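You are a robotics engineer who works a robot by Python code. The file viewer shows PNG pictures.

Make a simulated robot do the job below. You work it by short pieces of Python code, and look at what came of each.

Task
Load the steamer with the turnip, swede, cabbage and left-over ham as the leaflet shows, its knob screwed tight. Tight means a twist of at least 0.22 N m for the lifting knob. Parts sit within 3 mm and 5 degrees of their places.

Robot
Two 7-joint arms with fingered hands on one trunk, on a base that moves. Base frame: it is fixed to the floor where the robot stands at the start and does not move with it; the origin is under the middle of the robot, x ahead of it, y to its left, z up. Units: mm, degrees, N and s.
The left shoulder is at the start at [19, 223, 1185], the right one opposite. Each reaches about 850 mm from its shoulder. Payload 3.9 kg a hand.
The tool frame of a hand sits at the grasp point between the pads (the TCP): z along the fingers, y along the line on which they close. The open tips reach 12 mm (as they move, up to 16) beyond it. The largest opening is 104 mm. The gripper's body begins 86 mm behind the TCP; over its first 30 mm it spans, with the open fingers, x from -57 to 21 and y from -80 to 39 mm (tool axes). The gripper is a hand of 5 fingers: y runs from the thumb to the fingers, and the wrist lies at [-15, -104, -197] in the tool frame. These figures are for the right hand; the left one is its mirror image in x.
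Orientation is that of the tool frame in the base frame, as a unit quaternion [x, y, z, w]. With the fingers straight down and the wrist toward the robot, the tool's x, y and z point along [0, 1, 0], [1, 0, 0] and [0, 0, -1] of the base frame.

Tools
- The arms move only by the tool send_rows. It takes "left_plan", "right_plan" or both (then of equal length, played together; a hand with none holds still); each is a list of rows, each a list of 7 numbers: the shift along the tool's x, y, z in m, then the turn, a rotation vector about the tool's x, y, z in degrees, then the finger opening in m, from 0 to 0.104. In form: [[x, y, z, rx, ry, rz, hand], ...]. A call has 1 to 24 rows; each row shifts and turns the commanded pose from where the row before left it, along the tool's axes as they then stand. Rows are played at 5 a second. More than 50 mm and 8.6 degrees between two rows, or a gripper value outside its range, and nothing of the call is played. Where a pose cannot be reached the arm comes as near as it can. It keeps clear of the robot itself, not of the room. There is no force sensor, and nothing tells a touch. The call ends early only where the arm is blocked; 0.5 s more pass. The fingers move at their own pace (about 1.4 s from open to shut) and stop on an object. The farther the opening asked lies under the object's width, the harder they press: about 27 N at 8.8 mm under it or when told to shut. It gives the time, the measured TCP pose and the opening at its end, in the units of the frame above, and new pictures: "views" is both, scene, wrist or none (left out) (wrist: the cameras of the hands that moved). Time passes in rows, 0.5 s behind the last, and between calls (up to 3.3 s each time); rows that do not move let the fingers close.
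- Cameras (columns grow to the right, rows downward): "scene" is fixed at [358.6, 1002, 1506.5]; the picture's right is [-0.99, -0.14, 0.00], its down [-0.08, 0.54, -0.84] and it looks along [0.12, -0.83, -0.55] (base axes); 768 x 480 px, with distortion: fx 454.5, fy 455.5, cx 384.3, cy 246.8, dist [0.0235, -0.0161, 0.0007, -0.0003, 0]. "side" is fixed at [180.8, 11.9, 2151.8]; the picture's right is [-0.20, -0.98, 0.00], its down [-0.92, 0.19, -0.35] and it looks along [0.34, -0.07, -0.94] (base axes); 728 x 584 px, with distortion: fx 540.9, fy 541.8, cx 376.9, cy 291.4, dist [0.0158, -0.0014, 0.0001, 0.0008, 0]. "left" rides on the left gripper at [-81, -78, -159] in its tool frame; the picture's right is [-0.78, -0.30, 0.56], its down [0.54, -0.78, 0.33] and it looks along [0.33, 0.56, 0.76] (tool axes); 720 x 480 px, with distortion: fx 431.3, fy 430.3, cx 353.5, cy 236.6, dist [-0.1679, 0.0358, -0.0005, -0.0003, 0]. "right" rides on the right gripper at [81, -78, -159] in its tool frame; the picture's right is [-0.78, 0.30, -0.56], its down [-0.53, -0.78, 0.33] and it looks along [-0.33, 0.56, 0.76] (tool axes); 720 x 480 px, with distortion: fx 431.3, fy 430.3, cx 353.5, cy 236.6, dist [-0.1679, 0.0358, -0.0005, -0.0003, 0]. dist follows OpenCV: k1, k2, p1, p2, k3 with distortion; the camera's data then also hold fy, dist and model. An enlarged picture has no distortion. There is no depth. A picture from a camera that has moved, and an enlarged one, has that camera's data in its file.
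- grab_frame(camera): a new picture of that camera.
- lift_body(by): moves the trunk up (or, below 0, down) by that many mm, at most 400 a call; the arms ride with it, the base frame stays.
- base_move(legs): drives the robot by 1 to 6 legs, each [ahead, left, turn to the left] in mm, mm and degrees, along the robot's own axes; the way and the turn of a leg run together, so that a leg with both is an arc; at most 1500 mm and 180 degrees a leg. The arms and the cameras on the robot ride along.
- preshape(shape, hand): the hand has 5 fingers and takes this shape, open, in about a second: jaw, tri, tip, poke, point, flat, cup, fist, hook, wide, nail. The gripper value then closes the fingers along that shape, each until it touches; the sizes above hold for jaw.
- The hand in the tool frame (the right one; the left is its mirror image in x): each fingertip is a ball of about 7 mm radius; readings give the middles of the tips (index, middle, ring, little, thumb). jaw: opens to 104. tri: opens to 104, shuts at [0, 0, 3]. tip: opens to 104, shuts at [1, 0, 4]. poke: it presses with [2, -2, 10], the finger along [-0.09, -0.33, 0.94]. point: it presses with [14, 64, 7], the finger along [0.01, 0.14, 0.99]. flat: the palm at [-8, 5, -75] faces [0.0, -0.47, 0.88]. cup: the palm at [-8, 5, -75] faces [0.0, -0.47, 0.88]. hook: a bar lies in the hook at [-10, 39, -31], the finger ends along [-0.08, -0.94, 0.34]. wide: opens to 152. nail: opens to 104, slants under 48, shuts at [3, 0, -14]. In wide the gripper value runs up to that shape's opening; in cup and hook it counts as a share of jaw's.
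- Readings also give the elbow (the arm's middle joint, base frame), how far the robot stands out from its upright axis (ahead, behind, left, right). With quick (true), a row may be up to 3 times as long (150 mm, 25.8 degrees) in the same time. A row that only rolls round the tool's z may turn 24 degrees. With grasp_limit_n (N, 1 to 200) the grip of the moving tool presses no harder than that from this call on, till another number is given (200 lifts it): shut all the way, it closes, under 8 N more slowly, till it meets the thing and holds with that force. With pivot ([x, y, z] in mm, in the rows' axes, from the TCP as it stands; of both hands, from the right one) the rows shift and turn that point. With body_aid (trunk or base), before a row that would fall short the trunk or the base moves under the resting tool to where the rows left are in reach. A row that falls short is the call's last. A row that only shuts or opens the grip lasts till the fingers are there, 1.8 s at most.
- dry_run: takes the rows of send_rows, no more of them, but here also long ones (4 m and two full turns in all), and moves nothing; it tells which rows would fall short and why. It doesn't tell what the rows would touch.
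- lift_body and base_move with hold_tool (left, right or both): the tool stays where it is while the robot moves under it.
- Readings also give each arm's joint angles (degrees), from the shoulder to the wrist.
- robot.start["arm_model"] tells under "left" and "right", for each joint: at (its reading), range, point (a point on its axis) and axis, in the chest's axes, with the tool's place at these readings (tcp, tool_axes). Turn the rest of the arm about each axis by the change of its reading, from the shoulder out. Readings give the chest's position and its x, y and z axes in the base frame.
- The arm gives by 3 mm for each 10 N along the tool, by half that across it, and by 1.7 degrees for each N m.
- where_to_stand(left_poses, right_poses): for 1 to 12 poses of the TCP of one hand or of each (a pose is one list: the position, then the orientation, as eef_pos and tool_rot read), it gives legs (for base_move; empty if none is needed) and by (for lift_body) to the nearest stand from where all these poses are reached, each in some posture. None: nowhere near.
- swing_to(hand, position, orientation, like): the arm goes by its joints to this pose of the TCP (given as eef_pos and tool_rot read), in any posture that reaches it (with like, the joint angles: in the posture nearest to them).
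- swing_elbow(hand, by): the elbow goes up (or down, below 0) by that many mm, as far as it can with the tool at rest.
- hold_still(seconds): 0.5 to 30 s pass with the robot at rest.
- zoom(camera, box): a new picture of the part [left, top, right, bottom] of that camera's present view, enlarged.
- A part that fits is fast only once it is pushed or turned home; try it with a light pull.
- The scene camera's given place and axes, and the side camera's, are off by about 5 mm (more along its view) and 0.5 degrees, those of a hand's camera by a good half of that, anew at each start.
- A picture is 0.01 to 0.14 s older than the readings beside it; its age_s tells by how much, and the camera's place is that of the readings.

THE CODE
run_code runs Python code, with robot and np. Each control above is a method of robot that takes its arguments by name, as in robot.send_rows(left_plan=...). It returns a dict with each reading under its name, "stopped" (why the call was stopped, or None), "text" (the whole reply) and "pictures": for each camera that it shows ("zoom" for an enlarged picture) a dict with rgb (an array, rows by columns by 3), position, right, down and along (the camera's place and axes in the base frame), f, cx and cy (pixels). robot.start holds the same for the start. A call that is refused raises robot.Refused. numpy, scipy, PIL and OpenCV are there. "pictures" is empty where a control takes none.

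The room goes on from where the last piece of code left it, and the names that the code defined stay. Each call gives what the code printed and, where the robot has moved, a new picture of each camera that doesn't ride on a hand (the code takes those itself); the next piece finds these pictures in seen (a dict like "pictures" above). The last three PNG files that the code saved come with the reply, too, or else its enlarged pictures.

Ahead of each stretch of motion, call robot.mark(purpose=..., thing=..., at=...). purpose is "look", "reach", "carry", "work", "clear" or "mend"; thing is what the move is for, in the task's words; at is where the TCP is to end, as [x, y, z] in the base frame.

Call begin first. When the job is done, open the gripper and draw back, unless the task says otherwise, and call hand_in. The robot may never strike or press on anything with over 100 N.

Request:
begin()

```text
The code runs in /workdir/runs/start0.
time: 0.0
left_eef_pos: [502.8, -31.0, 1125.8]
left_tool_rot: [0.706, 0.708, -0.001, 0.0]
left_opening: 103.4
left_shape: jaw
left_fingertips: [[-6.0, 58.0, 3.0], [10.8, 59.2, 3.9], [28.5, 60.1, 0.1], [43.0, 56.5, -19.8], [0.5, -59.5, 2.1]]
left_joint angles: [103.9, 12.4, -79.8, 91.6, 65.8, -94.8, 76.1]
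left_elbow: [334.3, 276.1, 1258.6]
right_eef_pos: [345.5, -368.0, 1198.7]
right_tool_rot: [0.707, 0.707, 0.0, -0.001]
right_opening: 103.7
right_shape: jaw
right_fingertips: [[6.7, 58.0, 2.8], [-10.5, 59.4, 3.3], [-28.1, 59.5, 0.0], [-43.0, 56.6, -19.8], [-0.1, -59.1, 2.5]]
right_joint angles: [69.7, 72.2, -14.2, 121.3, 85.7, -113.0, 37.3]
right_elbow: [121.7, -535.3, 1164.1]
trunk travel left (down, up): [-300.0, 91.0]
robot x, y, heading: [-1.7, -2.3, 0.4]
stands out: [579.0, 367.0, 334.0, 612.0]
chest position: [-19.4, -2.0, 1186.7]
chest axes: [[0.9995, 0.0001, -0.0326], [0.0, 1.0, 0.0019], [0.0326, -0.0019, 0.9995]]
at 0 s; pictures: scene, side
```

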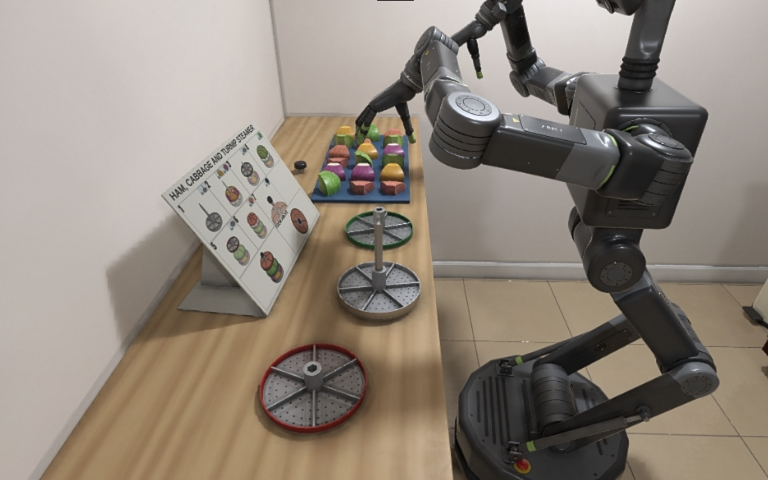

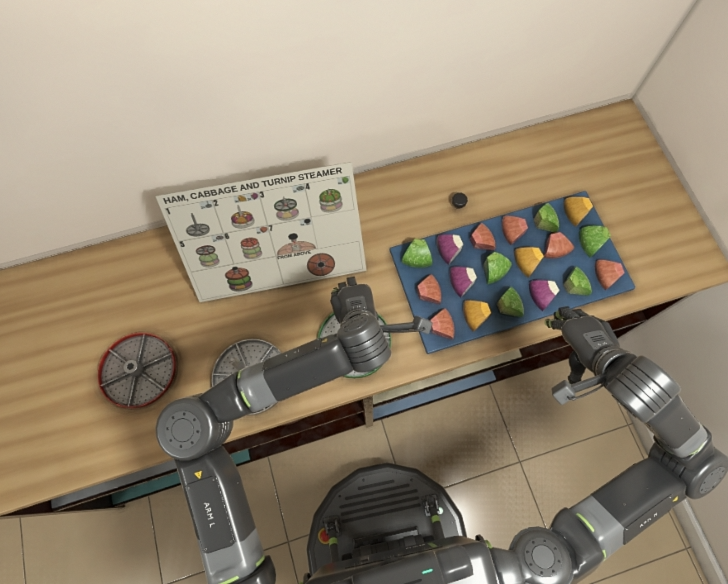

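```python
from PIL import Image
import json
def save(p, name, scale=1):
    im = Image.fromarray(p['rgb'])
    if scale!=1: im = im.resize((int(im.width*scale), int(im.height*scale)), Image.LANCZOS)
    im.save(name)
r = robot.zoom(camera='side', box=[150,155,380,310]); save(r['pictures']['zoom'],'z1.png')
print(r['text'])
print({k:(v if k!='rgb' else v.shape) for k,v in r['pictures']['zoom'].items()})
r = robot.zoom(camera='scene', box=[150,115,330,325]); save(r['pictures']['zoom'],'z2.png')
print(robot.start.keys())
print(robot.start['arm_model'])
```

```text
3.17 times; it has an f, cx and cy of its own
{'position': array([ 180.8,   11.9, 2151.8]), 'right': array([-0.1989, -0.98  ,  0.    ]), 'down': array([-0.9192,  0.1866, -0.3468]), 'along': array([ 0.3399, -0.069 , -0.9379]), 'f': 1714.8, 'cx': 718.0, 'cy': 476.8, 'age_s': 0.067, 'rgb': (581, 728, 3)}
dict_keys(['stopped', 'text', 'time', 'left_eef_pos', 'left_tool_rot', 'left_opening', 'left_shape', 'left_fingertips', 'left_joint angles', 'left_elbow', 'right_eef_pos', 'right_tool_rot', 'right_opening', 'right_shape', 'right_fingertips', 'right_joint angles', 'right_elbow', 'trunk travel left (down, up)', 'robot x, y, heading', 'stands out', 'chest position', 'chest axes', 'pictures', 'arm_model'])
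{'left': {'at': [103.92, 12.4, -79.81, 91.65, 65.79, -94.76, 76.11], 'range': [[-66.0, 170.0], [-23.0, 147.0], [-147.0, 147.0], [2.0, 144.0], [-164.0, 164.0], [-115.0, 115.0], [-172.0, 172.0]], 'point': [[38.9, 155.7, 0.3], [38.9, 225.2, 0.2], [132.1, 246.4, 23.3], [352.7, 276.5, 81.8], [384.8, 186.7, 107.7], [412.5, -12.1, 152.4], [447.0, -12.2, 109.6]], 'axis': [[-0.0001, -1.0, 0.0019], [-0.2414, 0.0018, 0.9704], [-0.9478, -0.2151, -0.2354], [0.2744, -0.1745, -0.9456], [-0.135, 0.9667, -0.2176], [-0.7558, -0.2425, -0.6082], [-0.6273, 0.0018, 0.7788]], 'slides': [False, False, False, False, False, False, False], 'tcp': [523.3, -27.6, -41.3], 'tool_axes': [[-0.0009, 1.0, -0.0031], [0.9995, 0.001, 0.0323], [0.0323, -0.003, -0.9995]]}, 'right': {'at': [69.73, 72.23, -14.17, 121.28, 85.68, -113.03, 37.28], 'range': [[-66.0, 170.0], [-23.0, 147.0], [-147.0, 147.0], [2.0, 144.0], [-164.0, 164.0], [-115.0, 115.0], [-172.0, 172.0]], 'point': [[38.9, -151.3, 0.9], [38.9, -220.9, 1.0], [67.0, -314.5, -9.2], [143.8, -531.4, -16.4], [185.8, -492.7, 64.2], [252.6, -377.6, 221.0], [287.1, -377.7, 178.2]], 'axis': [[-0.0001, -1.0, 0.0019], [-0.3455, -0.0017, -0.9384], [0.2863, -0.9525, -0.1037], [-0.7819, -0.2948, 0.5493], [0.3246, 0.5598, 0.7624], [0.4719, -0.7944, 0.3824], [0.6275, -0.0021, -0.7786]], 'slides': [False, False, False, False, False, False, False], 'tcp': [363.4, -363.1, 27.2], 'tool_axes': [[-0.0002, 1.0, -0.0029], [0.9995, 0.0003, 0.0325], [0.0325, -0.0029, -0.9995]]}}
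at 0 s; pictures: z1.png, z2.png
```

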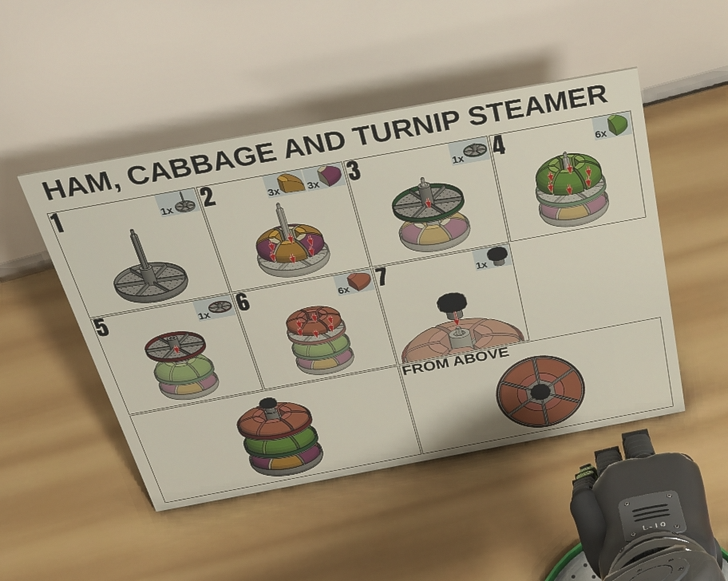

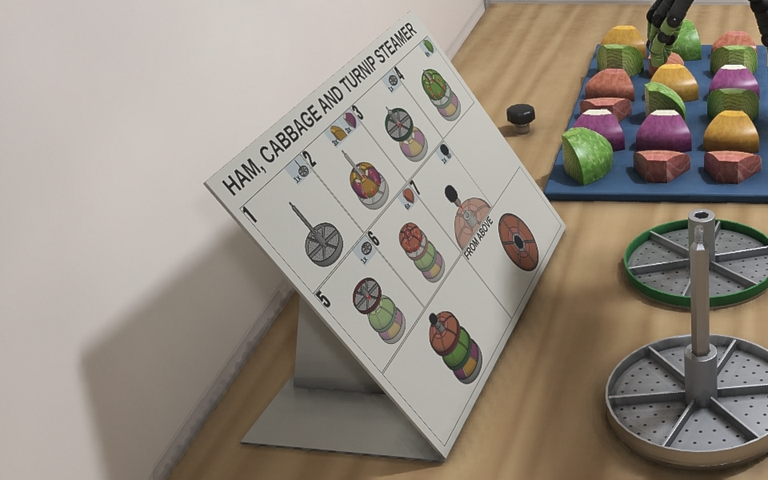

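```python
r = robot.zoom(camera='side', box=[205,180,275,236]); save(r['pictures']['zoom'],'z1.png')
r = robot.zoom(camera='side', box=[262,168,360,226]); save(r['pictures']['zoom'],'z2.png')
r = robot.zoom(camera='side', box=[180,225,280,305]); save(r['pictures']['zoom'],'z3.png')
```

```text
at 0 s; pictures: z1.png, z2.png, z3.png
```

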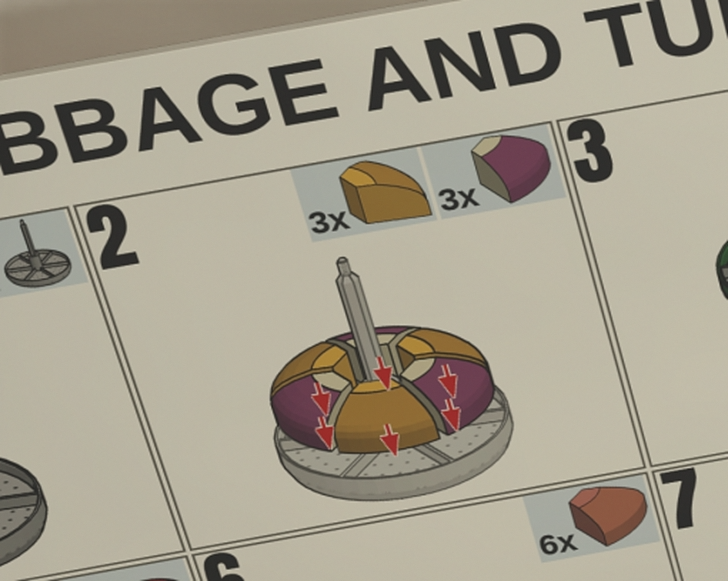

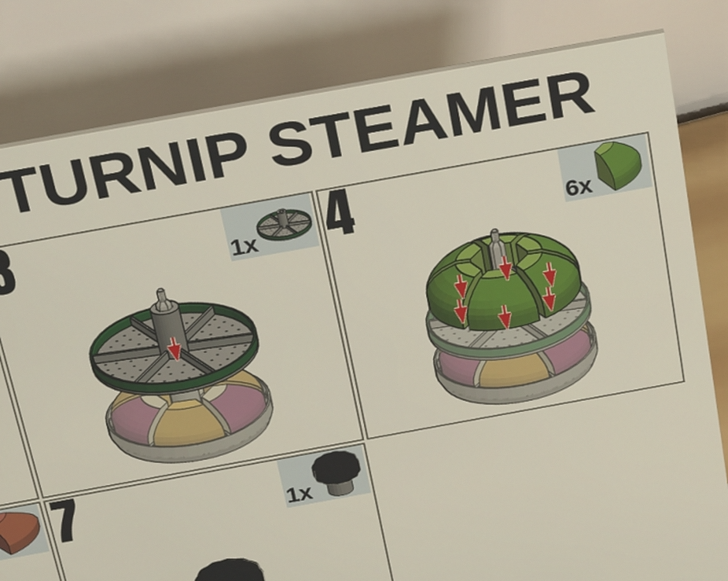

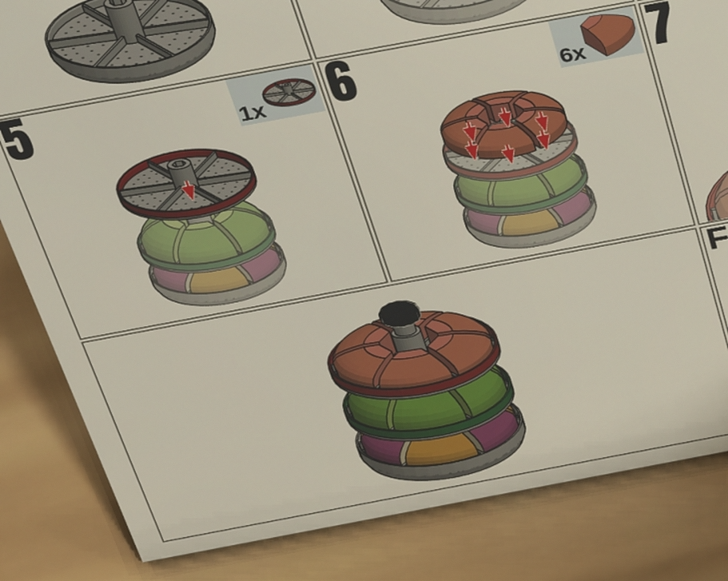

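```python
r = robot.zoom(camera='side', box=[265,215,365,295]); save(r['pictures']['zoom'],'z1.png')
r = robot.zoom(camera='side', box=[385,175,645,365]); save(r['pictures']['zoom'],'z2.png')
r = robot.zoom(camera='scene', box=[280,110,430,210]); save(r['pictures']['zoom'],'z3.png')
```

```text
at 0 s; pictures: z1.png, z2.png, z3.png
```

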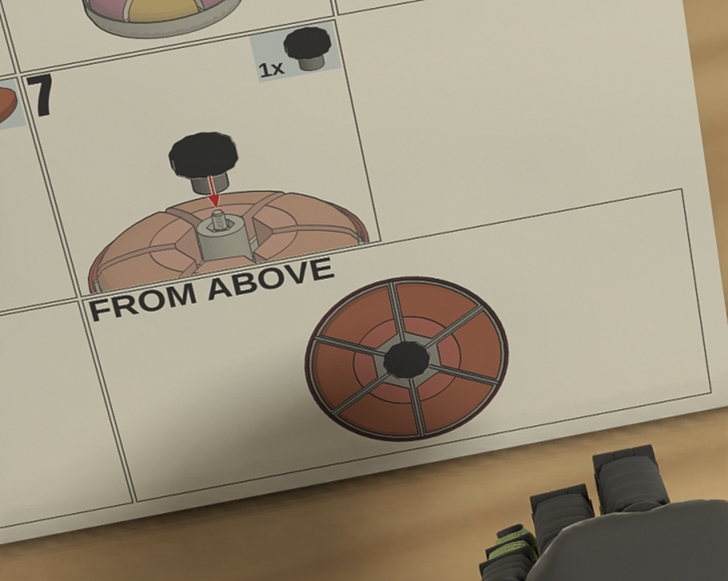

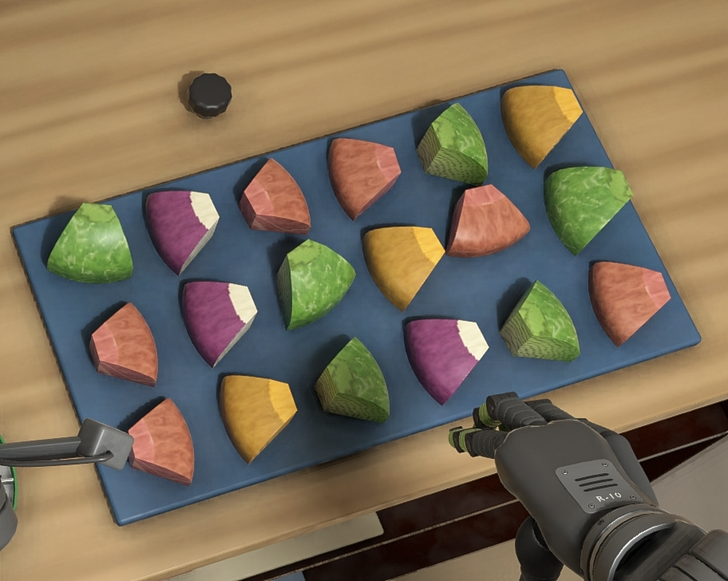

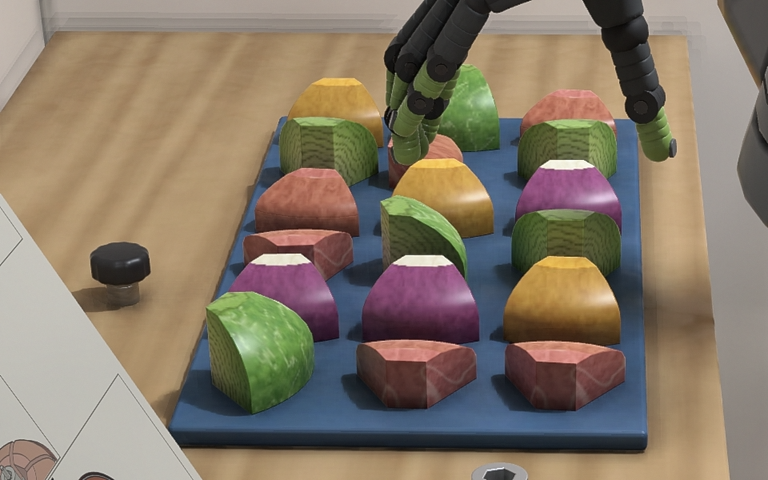

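```python
r = robot.zoom(camera='scene', box=[300,195,460,325]); save(r['pictures']['zoom'],'z1.png')
r = robot.zoom(camera='scene', box=[240,335,390,440]); save(r['pictures']['zoom'],'z2.png')
r = robot.zoom(camera='side', box=[85,320,195,420]); save(r['pictures']['zoom'],'z3.png')
```

```text
at 0 s; pictures: z1.png, z2.png, z3.png
```

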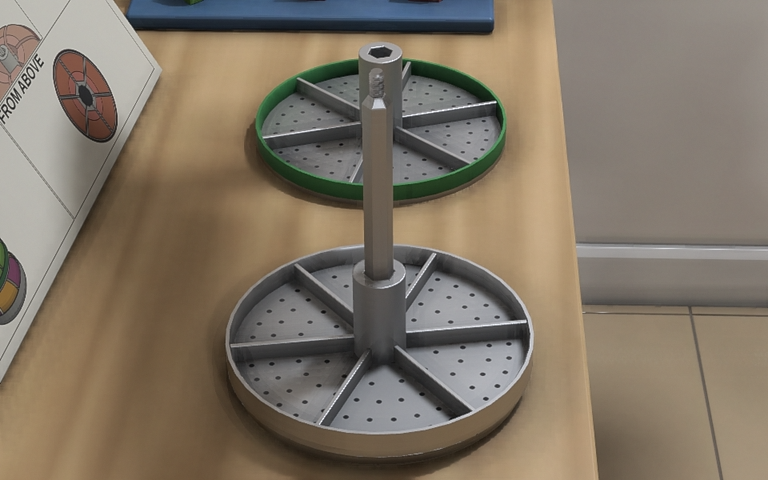

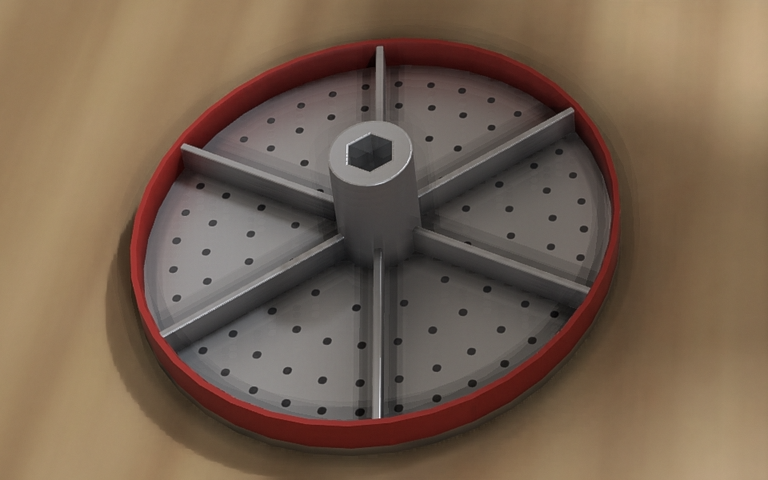

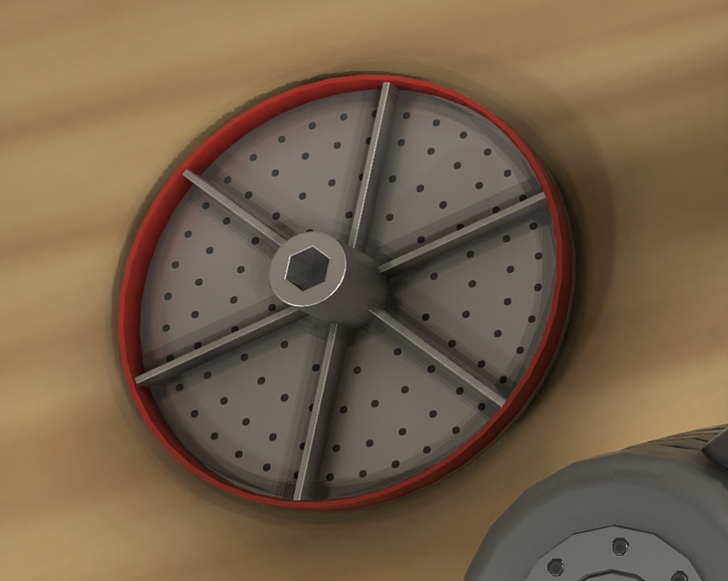

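```python
L0 = robot.grab_frame(camera='left'); R0 = robot.grab_frame(camera='right')
print(L0['text']); 
for k,p in L0['pictures'].items(): print(k,{a:(b if a!='rgb' else b.shape) for a,b in p.items()}); save(p,'l.png')
for k,p in R0['pictures'].items(): print(k,{a:(b if a!='rgb' else b.shape) for a,b in p.items()}); save(p,'r.png')
for k,p in robot.start['pictures'].items(): print(k,{a:(b if a!='rgb' else b.shape) for a,b in p.items()})
```

```text
taken
left {'position': array([ 424.6, -112. , 1285.8]), 'right': array([-0.2959, -0.7761, -0.5568]), 'down': array([-0.7771,  0.5346, -0.3322]), 'along': array([ 0.5555,  0.3344, -0.7613]), 'f': 431.3, 'cx': 353.5, 'cy': 236.6, 'fy': 430.3, 'dist': array([-0.1679,  0.0358, -0.0005, -0.0003,  0.    ]), 'model': 'radial', 'age_s': 0.026, 'rgb': (480, 720, 3)}
right {'position': array([ 268.3, -286.4, 1358.1]), 'right': array([ 0.2963, -0.7762,  0.5566]), 'down': array([-0.7772, -0.5347, -0.3319]), 'along': array([ 0.5552, -0.3343, -0.7616]), 'f': 431.3, 'cx': 353.5, 'cy': 236.6, 'fy': 430.3, 'dist': array([-0.1679,  0.0358, -0.0005, -0.0003,  0.    ]), 'model': 'radial', 'age_s': 0.051, 'rgb': (480, 720, 3)}
scene {'position': array([ 358.6, 1002. , 1506.5]), 'right': array([-0.9902, -0.1396,  0.    ]), 'down': array([-0.0765,  0.5426, -0.8365]), 'along': array([ 0.1168, -0.8283, -0.5479]), 'f': 454.5, 'cx': 384.3, 'cy': 246.8, 'fy': 455.5, 'dist': array([ 0.0235, -0.0161,  0.0007, -0.0003,  0.    ]), 'model': 'radial', 'age_s': 0.101, 'rgb': (480, 768, 3)}
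right {'position': array([ 268.3, -286.4, 1358.1]), 'right': array([ 0.2963, -0.7762,  0.5566]), 'down': array([-0.7772, -0.5347, -0.3319]), 'along': array([ 0.5552, -0.3343, -0.7616]), 'f': 431.3, 'cx': 353.5, 'cy': 236.6, 'fy': 430.3, 'dist': array([-0.1679,  0.0358, -0.0005, -0.0003,  0.    ]), 'model': 'radial', 'age_s': 0.051, 'rgb': (480, 720, 3)}
left {'position': array([ 424.6, -112. , 1285.8]), 'right': array([-0.2959, -0.7761, -0.5568]), 'down': array([-0.7771,  0.5346, -0.3322]), 'along': array([ 0.5555,  0.3344, -0.7613]), 'f': 431.3, 'cx': 353.5, 'cy': 236.6, 'fy': 430.3, 'dist': array([-0.1679,  0.0358, -0.0005, -0.0003,  0.    ]), 'model': 'radial', 'age_s': 0.026, 'rgb': (480, 720, 3)}
side {'position': array([ 180.8,   11.9, 2151.8]), 'right': array([-0.1989, -0.98  ,  0.    ]), 'down': array([-0.9192,  0.1866, -0.3468]), 'along': array([ 0.3399, -0.069 , -0.9379]), 'f': 540.9, 'cx': 376.9, 'cy': 291.4, 'fy': 541.8, 'dist': array([ 0.0158, -0.0014,  0.0001,  0.0008,  0.    ]), 'model': 'radial', 'age_s': 0.067, 'rgb': (584, 728, 3)}
at 0 s; pictures: l.png, r.png
```

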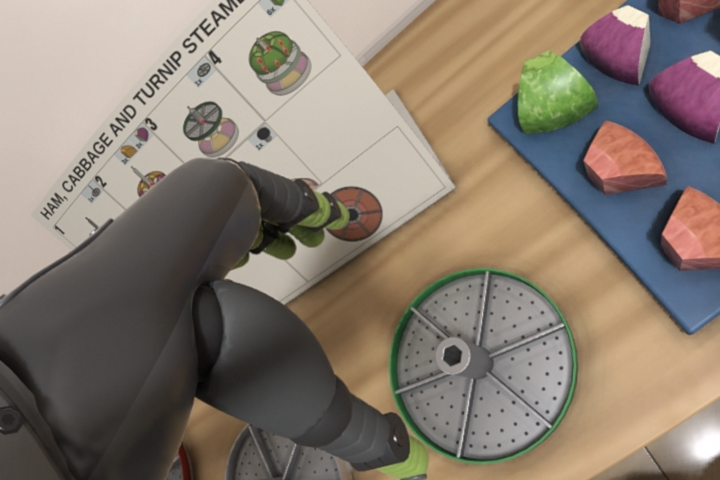

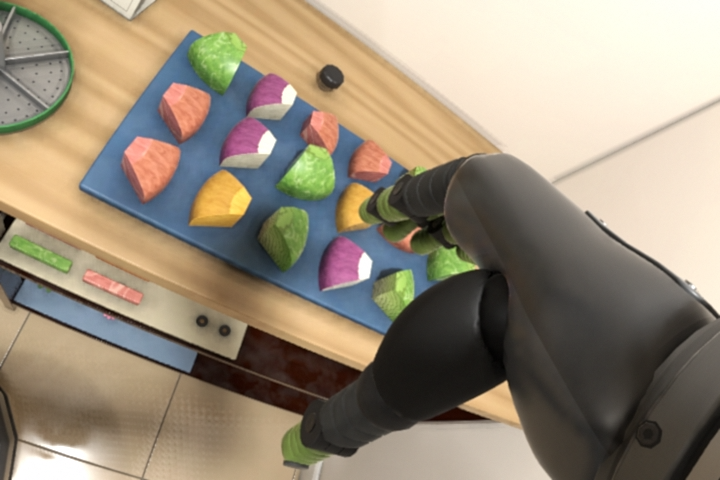

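```python
Z={}
def zoom(cam, box, name=None, show=None, scale=1):
    p = robot.zoom(camera=cam, box=[int(b) for b in box])['pictures']['zoom']
    if name: Z[name]=p
    if show: save(p, show, scale)
    return p
zoom('right',[0,200,270,380],'R_shelf','z1.png')
zoom('left',[340,260,640,470],'L_green','z2.png')
zoom('left',[480,0,720,200],'L_tray1','z3.png')
```

```text
at 0 s; pictures: z1.png, z2.png, z3.png
```

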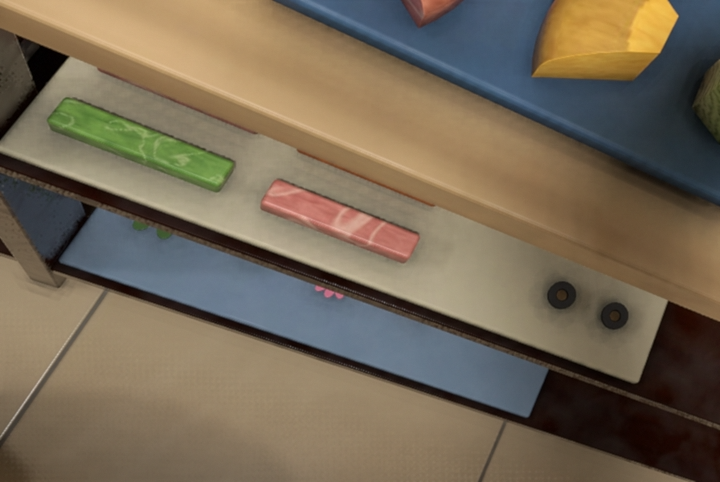

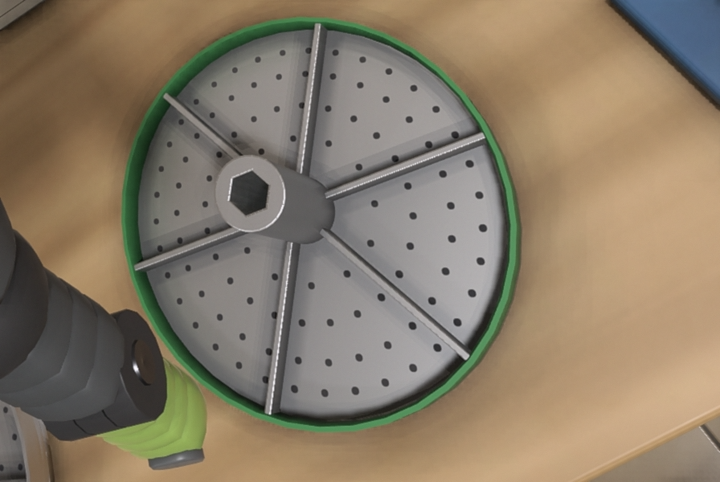

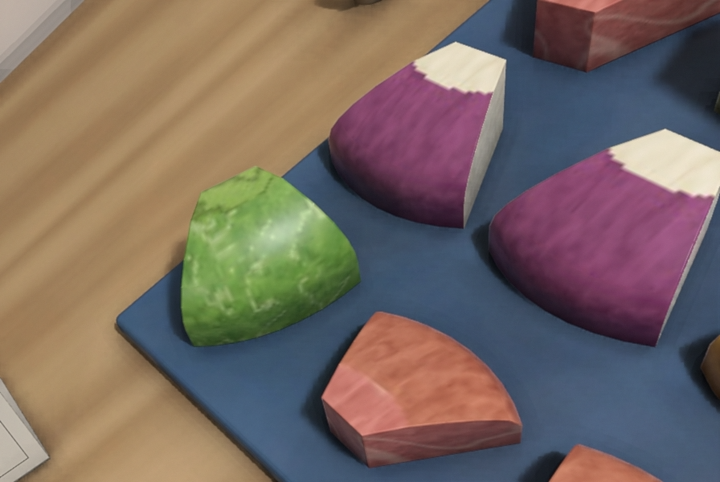

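```python
import cv2
from scipy.spatial.transform import Rotation as Rot
from scipy.optimize import least_squares
def camR(p): return np.array([p['right'],p['down'],p['along']],float)
def orth(R):
    u,s,vt=np.linalg.svd(R); return u@vt
def proj(p,X):
    X=np.atleast_2d(np.array(X,float)); c=(X-p['position'])@orth(camR(p)).T
    x=c[:,0]/c[:,2]; y=c[:,1]/c[:,2]
    if 'dist' in p and p['dist'] is not None:
        k1,k2,p1,p2,k3=p['dist']; r2=x*x+y*y; f=1+k1*r2+k2*r2*r2+k3*r2**3
        x,y=x*f+2*p1*x*y+p2*(r2+2*x*x), y*f+p1*(r2+2*y*y)+2*p2*x*y
    return np.stack([p['f']*x+p['cx'],p.get('fy',p['f'])*y+p['cy']],1)
def ray(p,uv):
    uv=np.atleast_2d(np.array(uv,float))
    if 'dist' in p and p['dist'] is not None:
        K=np.array([[p['f'],0,p['cx']],[0,p.get('fy',p['f']),p['cy']],[0,0,1]])
        n=cv2.undistortPointsIter(uv[:,None,:],K,np.array(p['dist']),None,None,(3,50,1e-9))[:,0,:]
    else: n=np.stack([(uv[:,0]-p['cx'])/p['f'],(uv[:,1]-p['cy'])/p['f']],1)
    d=np.c_[n,np.ones(len(n))]@orth(camR(p)); return d/np.linalg.norm(d,axis=1)[:,None]
def onz(p,uv,z):
    d=ray(p,uv); t=(z-p['position'][2])/d[:,2]; return p['position']+d*t[:,None]
def tri(obs):
    A=np.zeros((3,3)); b=np.zeros(3)
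    for p,uv in obs:
        d=ray(p,uv)[0]; M=np.eye(3)-np.outer(d,d); A+=M; b+=M@p['position']
    X=np.linalg.solve(A,b)
    res=[float(np.linalg.norm(np.cross(ray(p,uv)[0],X-p['position']))) for p,uv in obs]
    return X,np.round(res,1)
np.set_printoptions(precision=2,suppress=True,linewidth=160)
zoom('scene',[325,200,435,325],'S_base','z1.png')
zoom('scene',[335,195,425,255],'S_green','z2.png')
zoom('scene',[305,155,420,210],'S_tray1','z3.png')
for k in Z: print(k,Z[k]['f'],Z[k]['cx'],Z[k]['cy'],Z[k]['rgb'].shape)
```

```text
R_shelf 955.0 906.3 102.2 (482, 720, 3)
L_green 845.4 50.7 -46.1 (482, 720, 3)
L_tray1 837.6 -151.7 554.4 (482, 720, 3)
S_base 1750.3 400.5 179.7 (480, 768, 3)
S_green 3646.4 418.3 414.3 (480, 768, 3)
S_tray1 3037.4 529.2 668.4 (480, 768, 3)
at 0 s; pictures: z1.png, z2.png, z3.png
```

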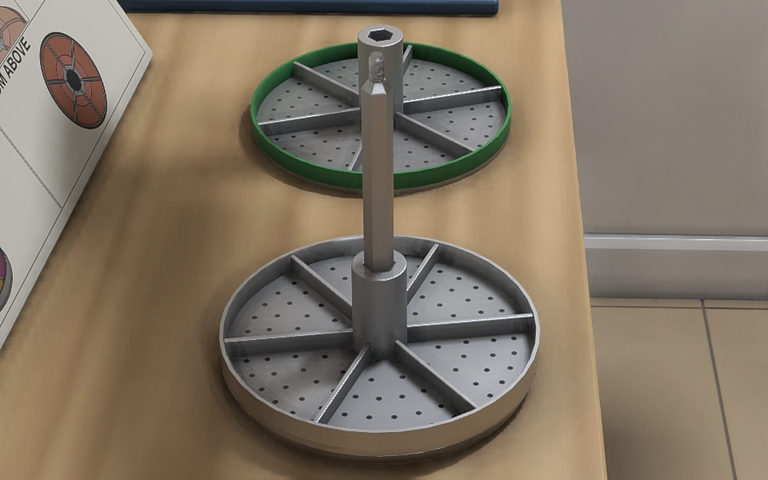

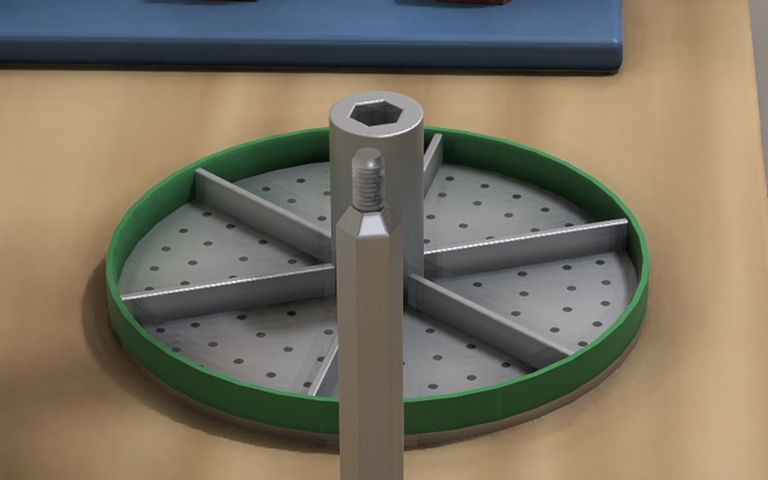

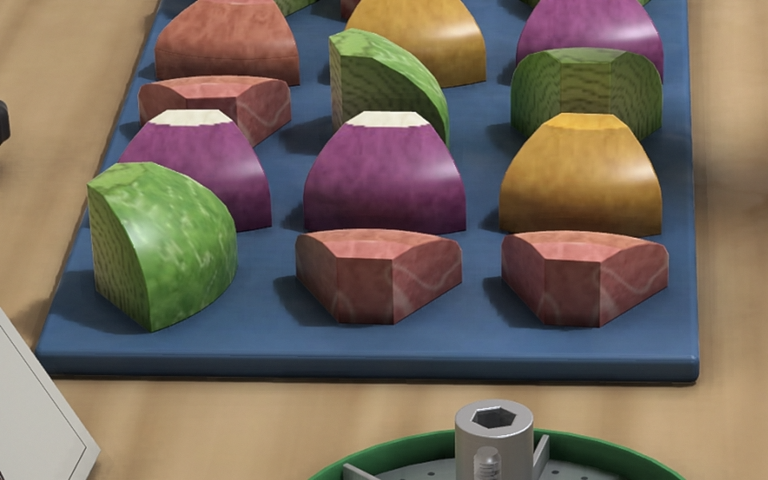

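```python
zoom('side',[385,225,515,360],'D_tray1','z1.png')
zoom('side',[505,185,645,320],'D_tray2','z2.png')
zoom('right',[70,20,370,240],'R_tray1','z3.png')
```

```text
at 0 s; pictures: z1.png, z2.png, z3.png
```

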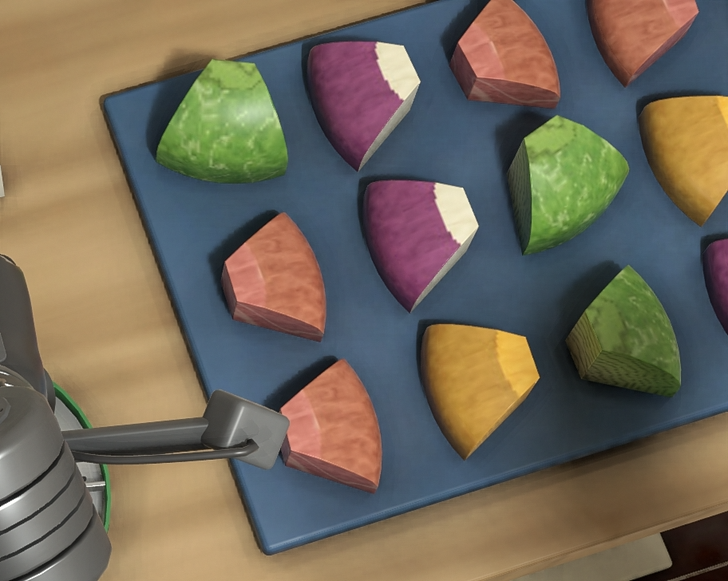

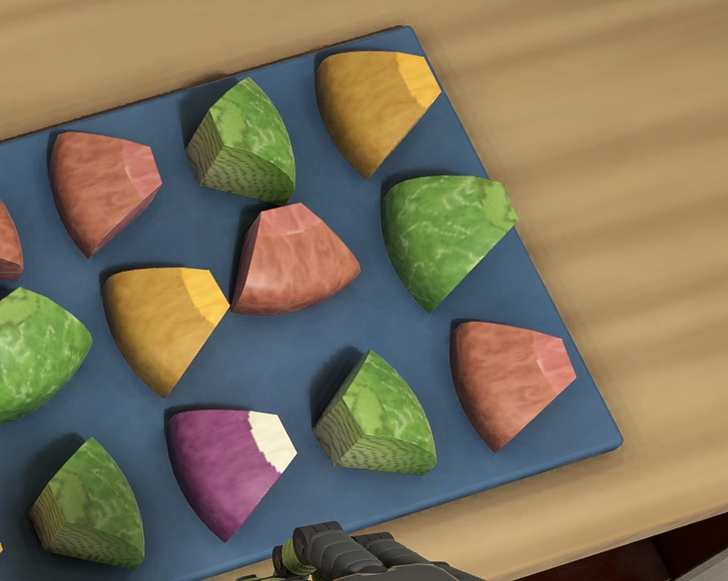

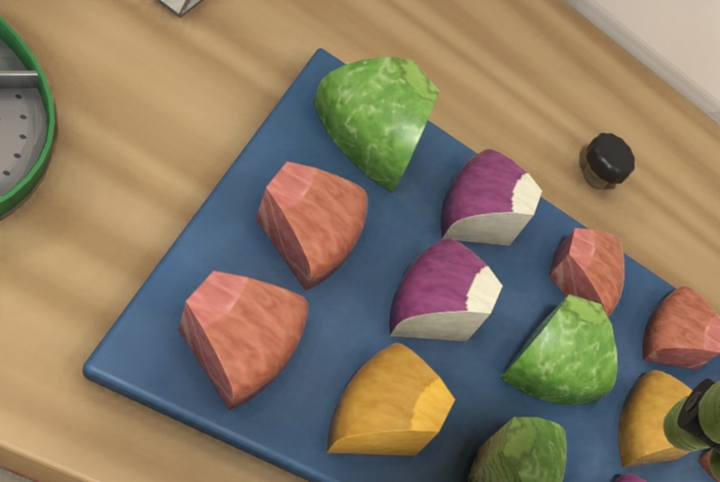

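```python
def T(**k):
    X,res=tri([(Z[n],uv) for n,uv in k.items()]); return X,res
print('turnip bottom corner',T(D_tray1=(411,312),R_tray1=(390,337),S_tray1=(466,233),L_tray1=(657,346)))
print('turnip top near',T(D_tray1=(478,226),R_tray1=(491,314),S_tray1=(417,112)))
print('turnip top far',T(D_tray1=(464,187),R_tray1=(502,287),S_tray1=(363,112),L_tray1=(665,129)))
print('ham top near',T(D_tray1=(232,290),L_tray1=(364,435),S_tray1=(394,259),R_tray1=(265,190)))
print('ham top far',T(D_tray1=(223,263),L_tray1=(322,399),S_tray1=(337,258),R_tray1=(287,162)))
print('ham bot near',T(D_tray1=(236,319),L_tray1=(369,466),S_tray1=(393,323)))
print('ham outer bot near',T(D_tray1=(322,341),L_tray1=(521,443),S_tray1=(461,281),R_tray1=(306,289)))
print('cab top',T(D_tray1=(213,60),L_tray1=(205,190),S_tray1=(88,185)))
print('cab bot',T(D_tray1=(157,160),L_tray1=(194,346),S_tray1=(151,331)))
print('green hub',T(L_green=(249,192),S_green=(376,113)))
print('green rib',T(L_green=(466,357),S_green=(626,220)))
print('green rib',T(L_green=(483,136),S_green=(439,135)))
print('green rib',T(L_green=(318,24),S_green=(197,170)))
print('green rib',T(L_green=(166,95),S_green=(122,299)))
```

```text
turnip bottom corner (array([ 573.68, -283.93,  898.61]), array([6.5, 2.8, 4.1, 3. ]))
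turnip top near (array([ 603.31, -323.58,  939.99]), array([5.8, 4. , 4.2]))
turnip top far (array([ 627.74, -322.21,  939.14]), array([5.9, 2.6, 3. , 2. ]))
ham top near (array([ 591.1 , -183.58,  930.05]), array([11.3,  4.1,  5.7,  3.1]))
ham top far (array([ 613.78, -181.81,  929.97]), array([6.8, 2.9, 3.5, 4. ]))
ham bot near (array([ 589.1 , -182.92,  900.18]), array([5. , 3. , 2.8]))
ham outer bot near (array([ 566.87, -229.53,  899.97]), array([5.9, 3.2, 3.6, 3.4]))
cab top (array([ 727.56, -198.62,  950.39]), array([5.5, 3.5, 2.8]))
cab bot (array([ 693.29, -160.19,  899.87]), array([5.8, 3.2, 3. ]))
green hub (array([515.05,  -9.14, 951.06]), array([0.3, 0.3]))
green rib (array([437.02, -44.37, 897.72]), array([0.5, 0.5]))
green rib (array([506.35, -93.72, 897.66]), array([0.5, 0.5]))
green rib (array([584.28, -58.35, 897.43]), array([0.3, 0.3]))
green rib (array([592.34,  26.48, 896.71]), array([0.2, 0.2]))
at 0 s; pictures: none, as the robot has not moved
```

```python
zoom('scene',[345,20,475,150],'S_lhand','z1.png')
zoom('scene',[430,0,560,90],'S_rhand','z2.png')
zoom('side',[540,290,660,410],'D_rhand','z3.png')
```

```text
at 0 s; pictures: z1.png, z2.png, z3.png
```

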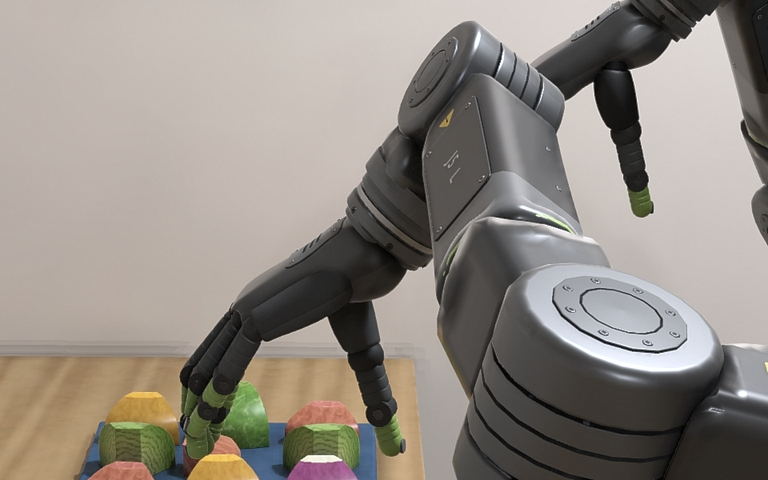

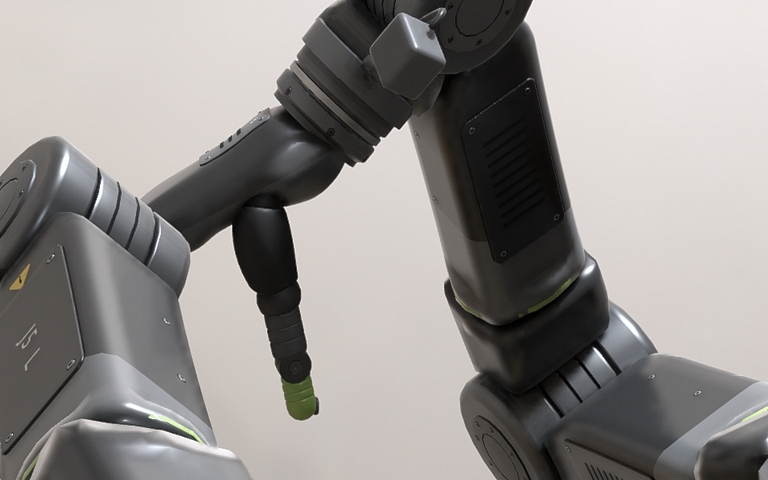

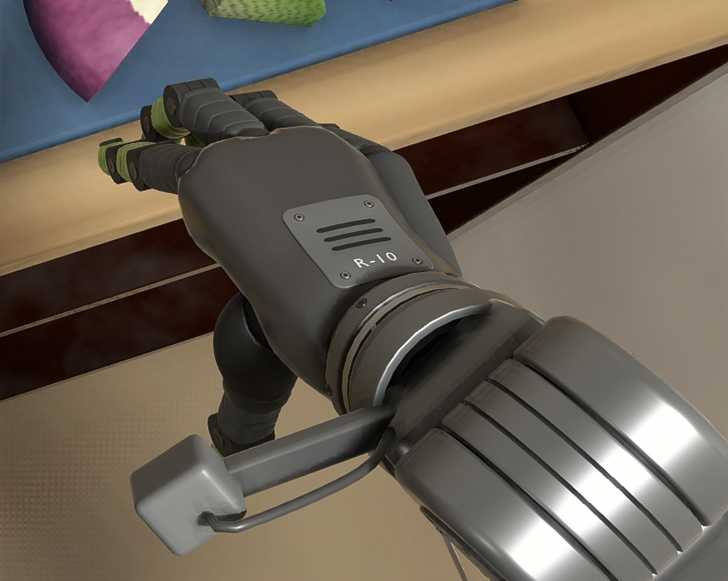

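```python
base_pics={k:robot.start['pictures'][k] for k in ['scene','side','left','right']}
def zoom_at(cam,X,half_mm,name=None,show=None,full=None):
    p=full or robot.grab_frame(camera=cam)['pictures'][cam]
    uv=proj(p,X)[0]; d=np.dot(np.array(X)-p['position'],p['along']); h=max(half_mm*p['f']/d,8)
    H,W=p['rgb'].shape[:2]
    box=[max(0,uv[0]-h),max(0,uv[1]-h),min(W,uv[0]+h),min(H,uv[1]+h)]
    return zoom(cam,np.round(box),name,show)
zoom_at('scene',[718,-185,920],50,'S_cab1','z1.png')
zoom_at('scene',[610,-300,915],50,'S_tur','z2.png')
zoom_at('scene',[605,-205,912],50,'S_ham','z3.png')
for k in ['S_cab1','S_tur','S_ham']: print(k,Z[k]['f'])
```

```text
S_cab1 6639.8
S_tur 6826.6
S_ham 6623.3
at 0 s; pictures: z1.png, z2.png, z3.png
```

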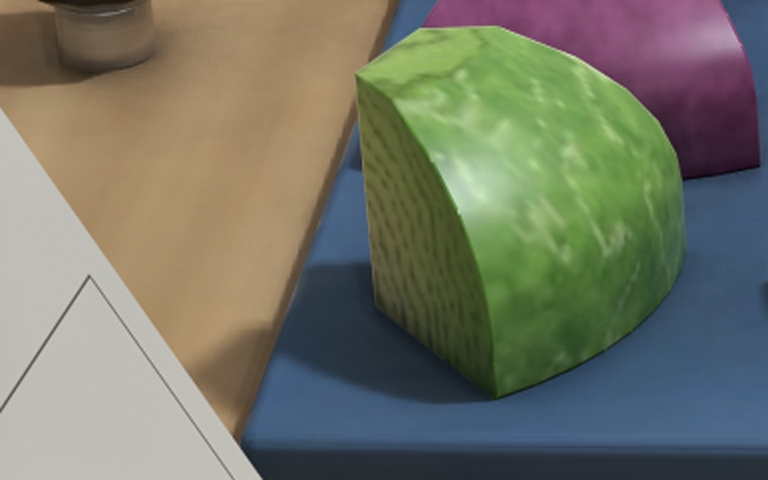

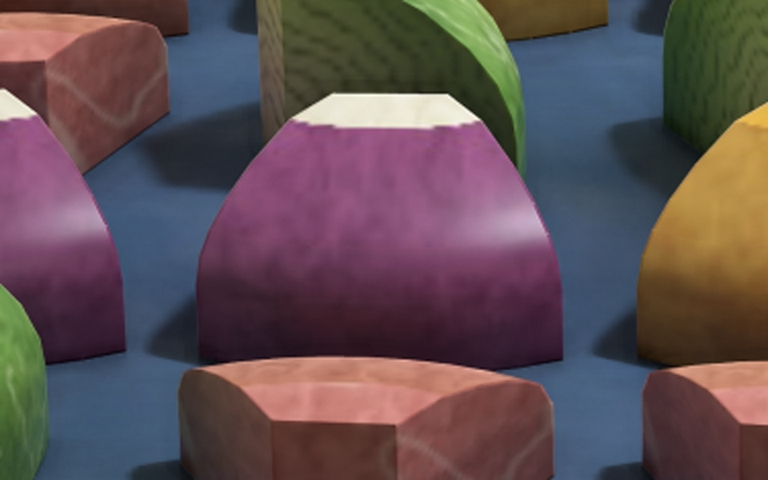

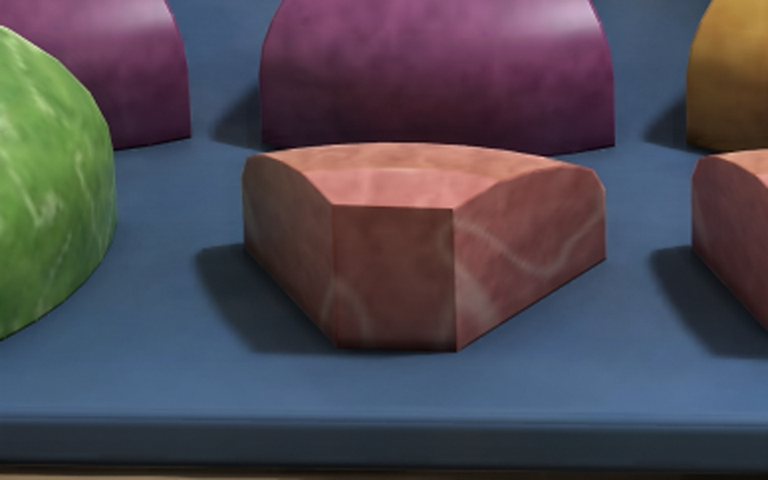

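```python
zoom_at('right',[560,-300,915],90,'R_tur','z1.png')
zoom_at('left',[660,-200,915],80,'L_cab1','z2.png')
zoom_at('right',[620,-205,912],110,'R_ham','z3.png')
```

```text
at 0 s; pictures: z1.png, z2.png, z3.png
```

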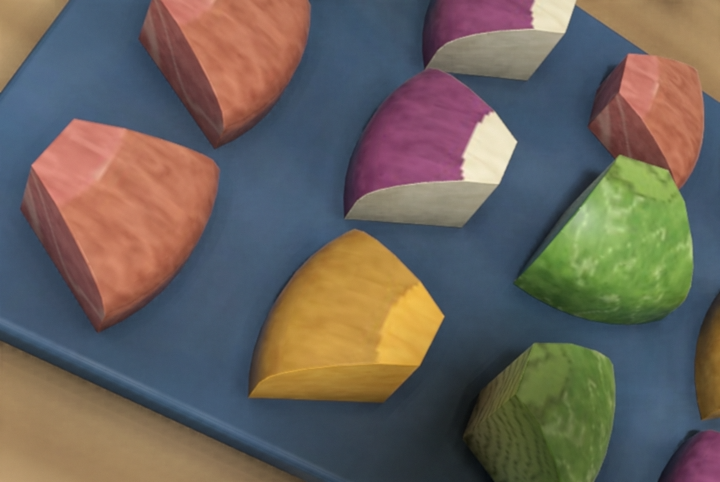

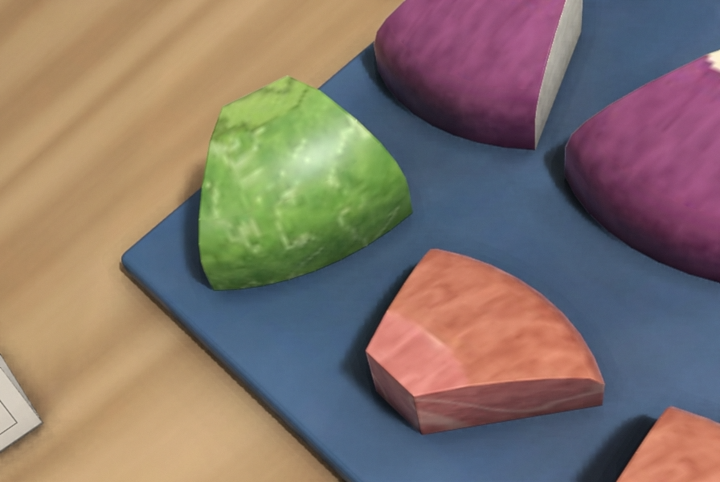

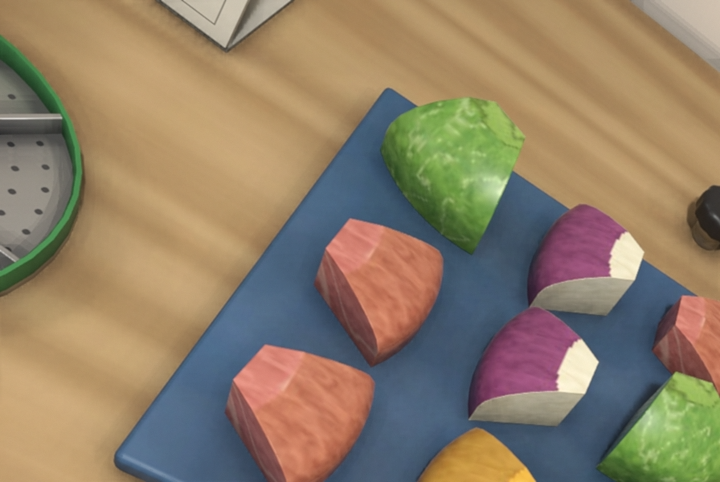

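```python
zoom('side',[150,155,380,310],'D_leaf','z1.png')
zoom('left',[230,0,470,260],'L_leaf','z2.png')
zoom('scene',[155,115,325,322],'S_leaf')
zoom('scene',[255,338,375,436],'S_red')
zoom('side',[92,325,185,415],'D_red')
zoom('side',[200,330,290,420],'D_base','z3.png')
```

```text
at 0 s; pictures: z1.png, z2.png, z3.png
```

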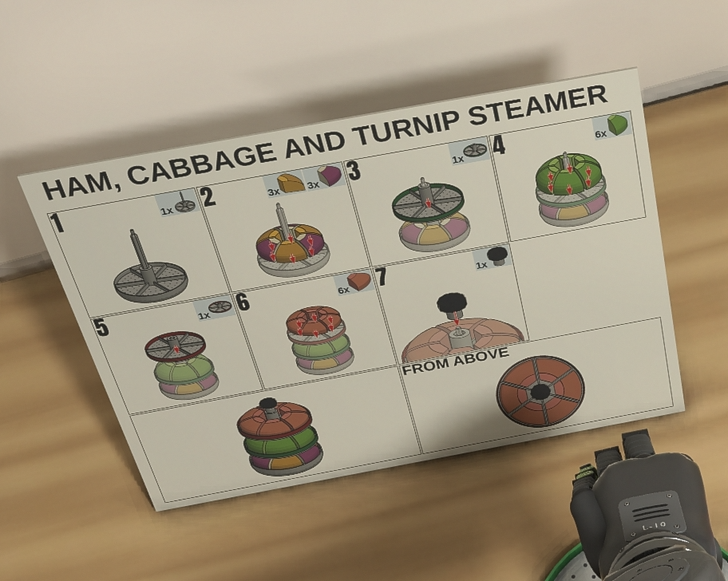

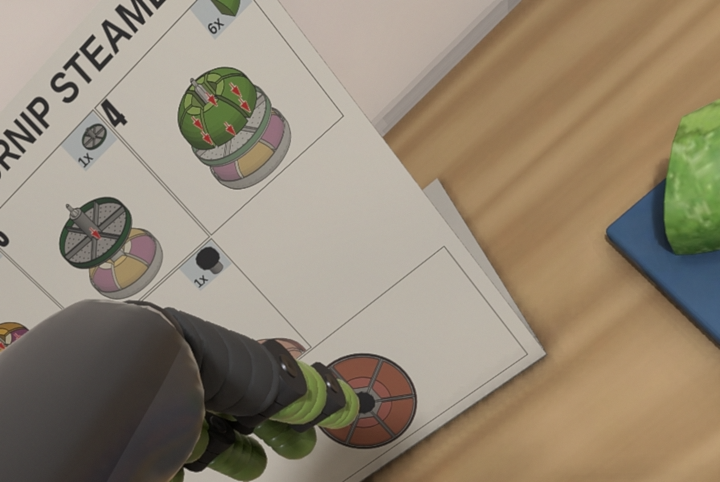

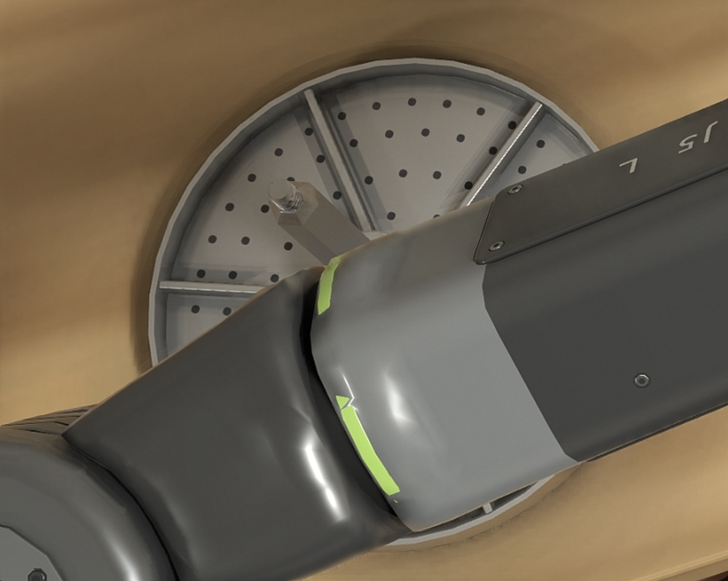

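```python
save(Z['S_red'],'z1.png'); save(Z['D_red'],'z2.png')
a=zoom('scene',[285,152,317,180],'S_knob'); b=zoom('side',[443,185,475,215],'D_knob'); c=zoom('right',[310,58,352,98],'R_knob')
def montage(ps,name,h=480):
    ims=[Image.fromarray(p['rgb'] if isinstance(p,dict) else p) for p in ps]
    W=sum(i.width for i in ims); H=max(i.height for i in ims); M=Image.new('RGB',(W,H)); x=0
    for i in ims: M.paste(i,(x,0)); x+=i.width
    M.save(name)
montage([a,b,c],'z3.png')
```

```text
at 0 s; pictures: z1.png, z2.png
```

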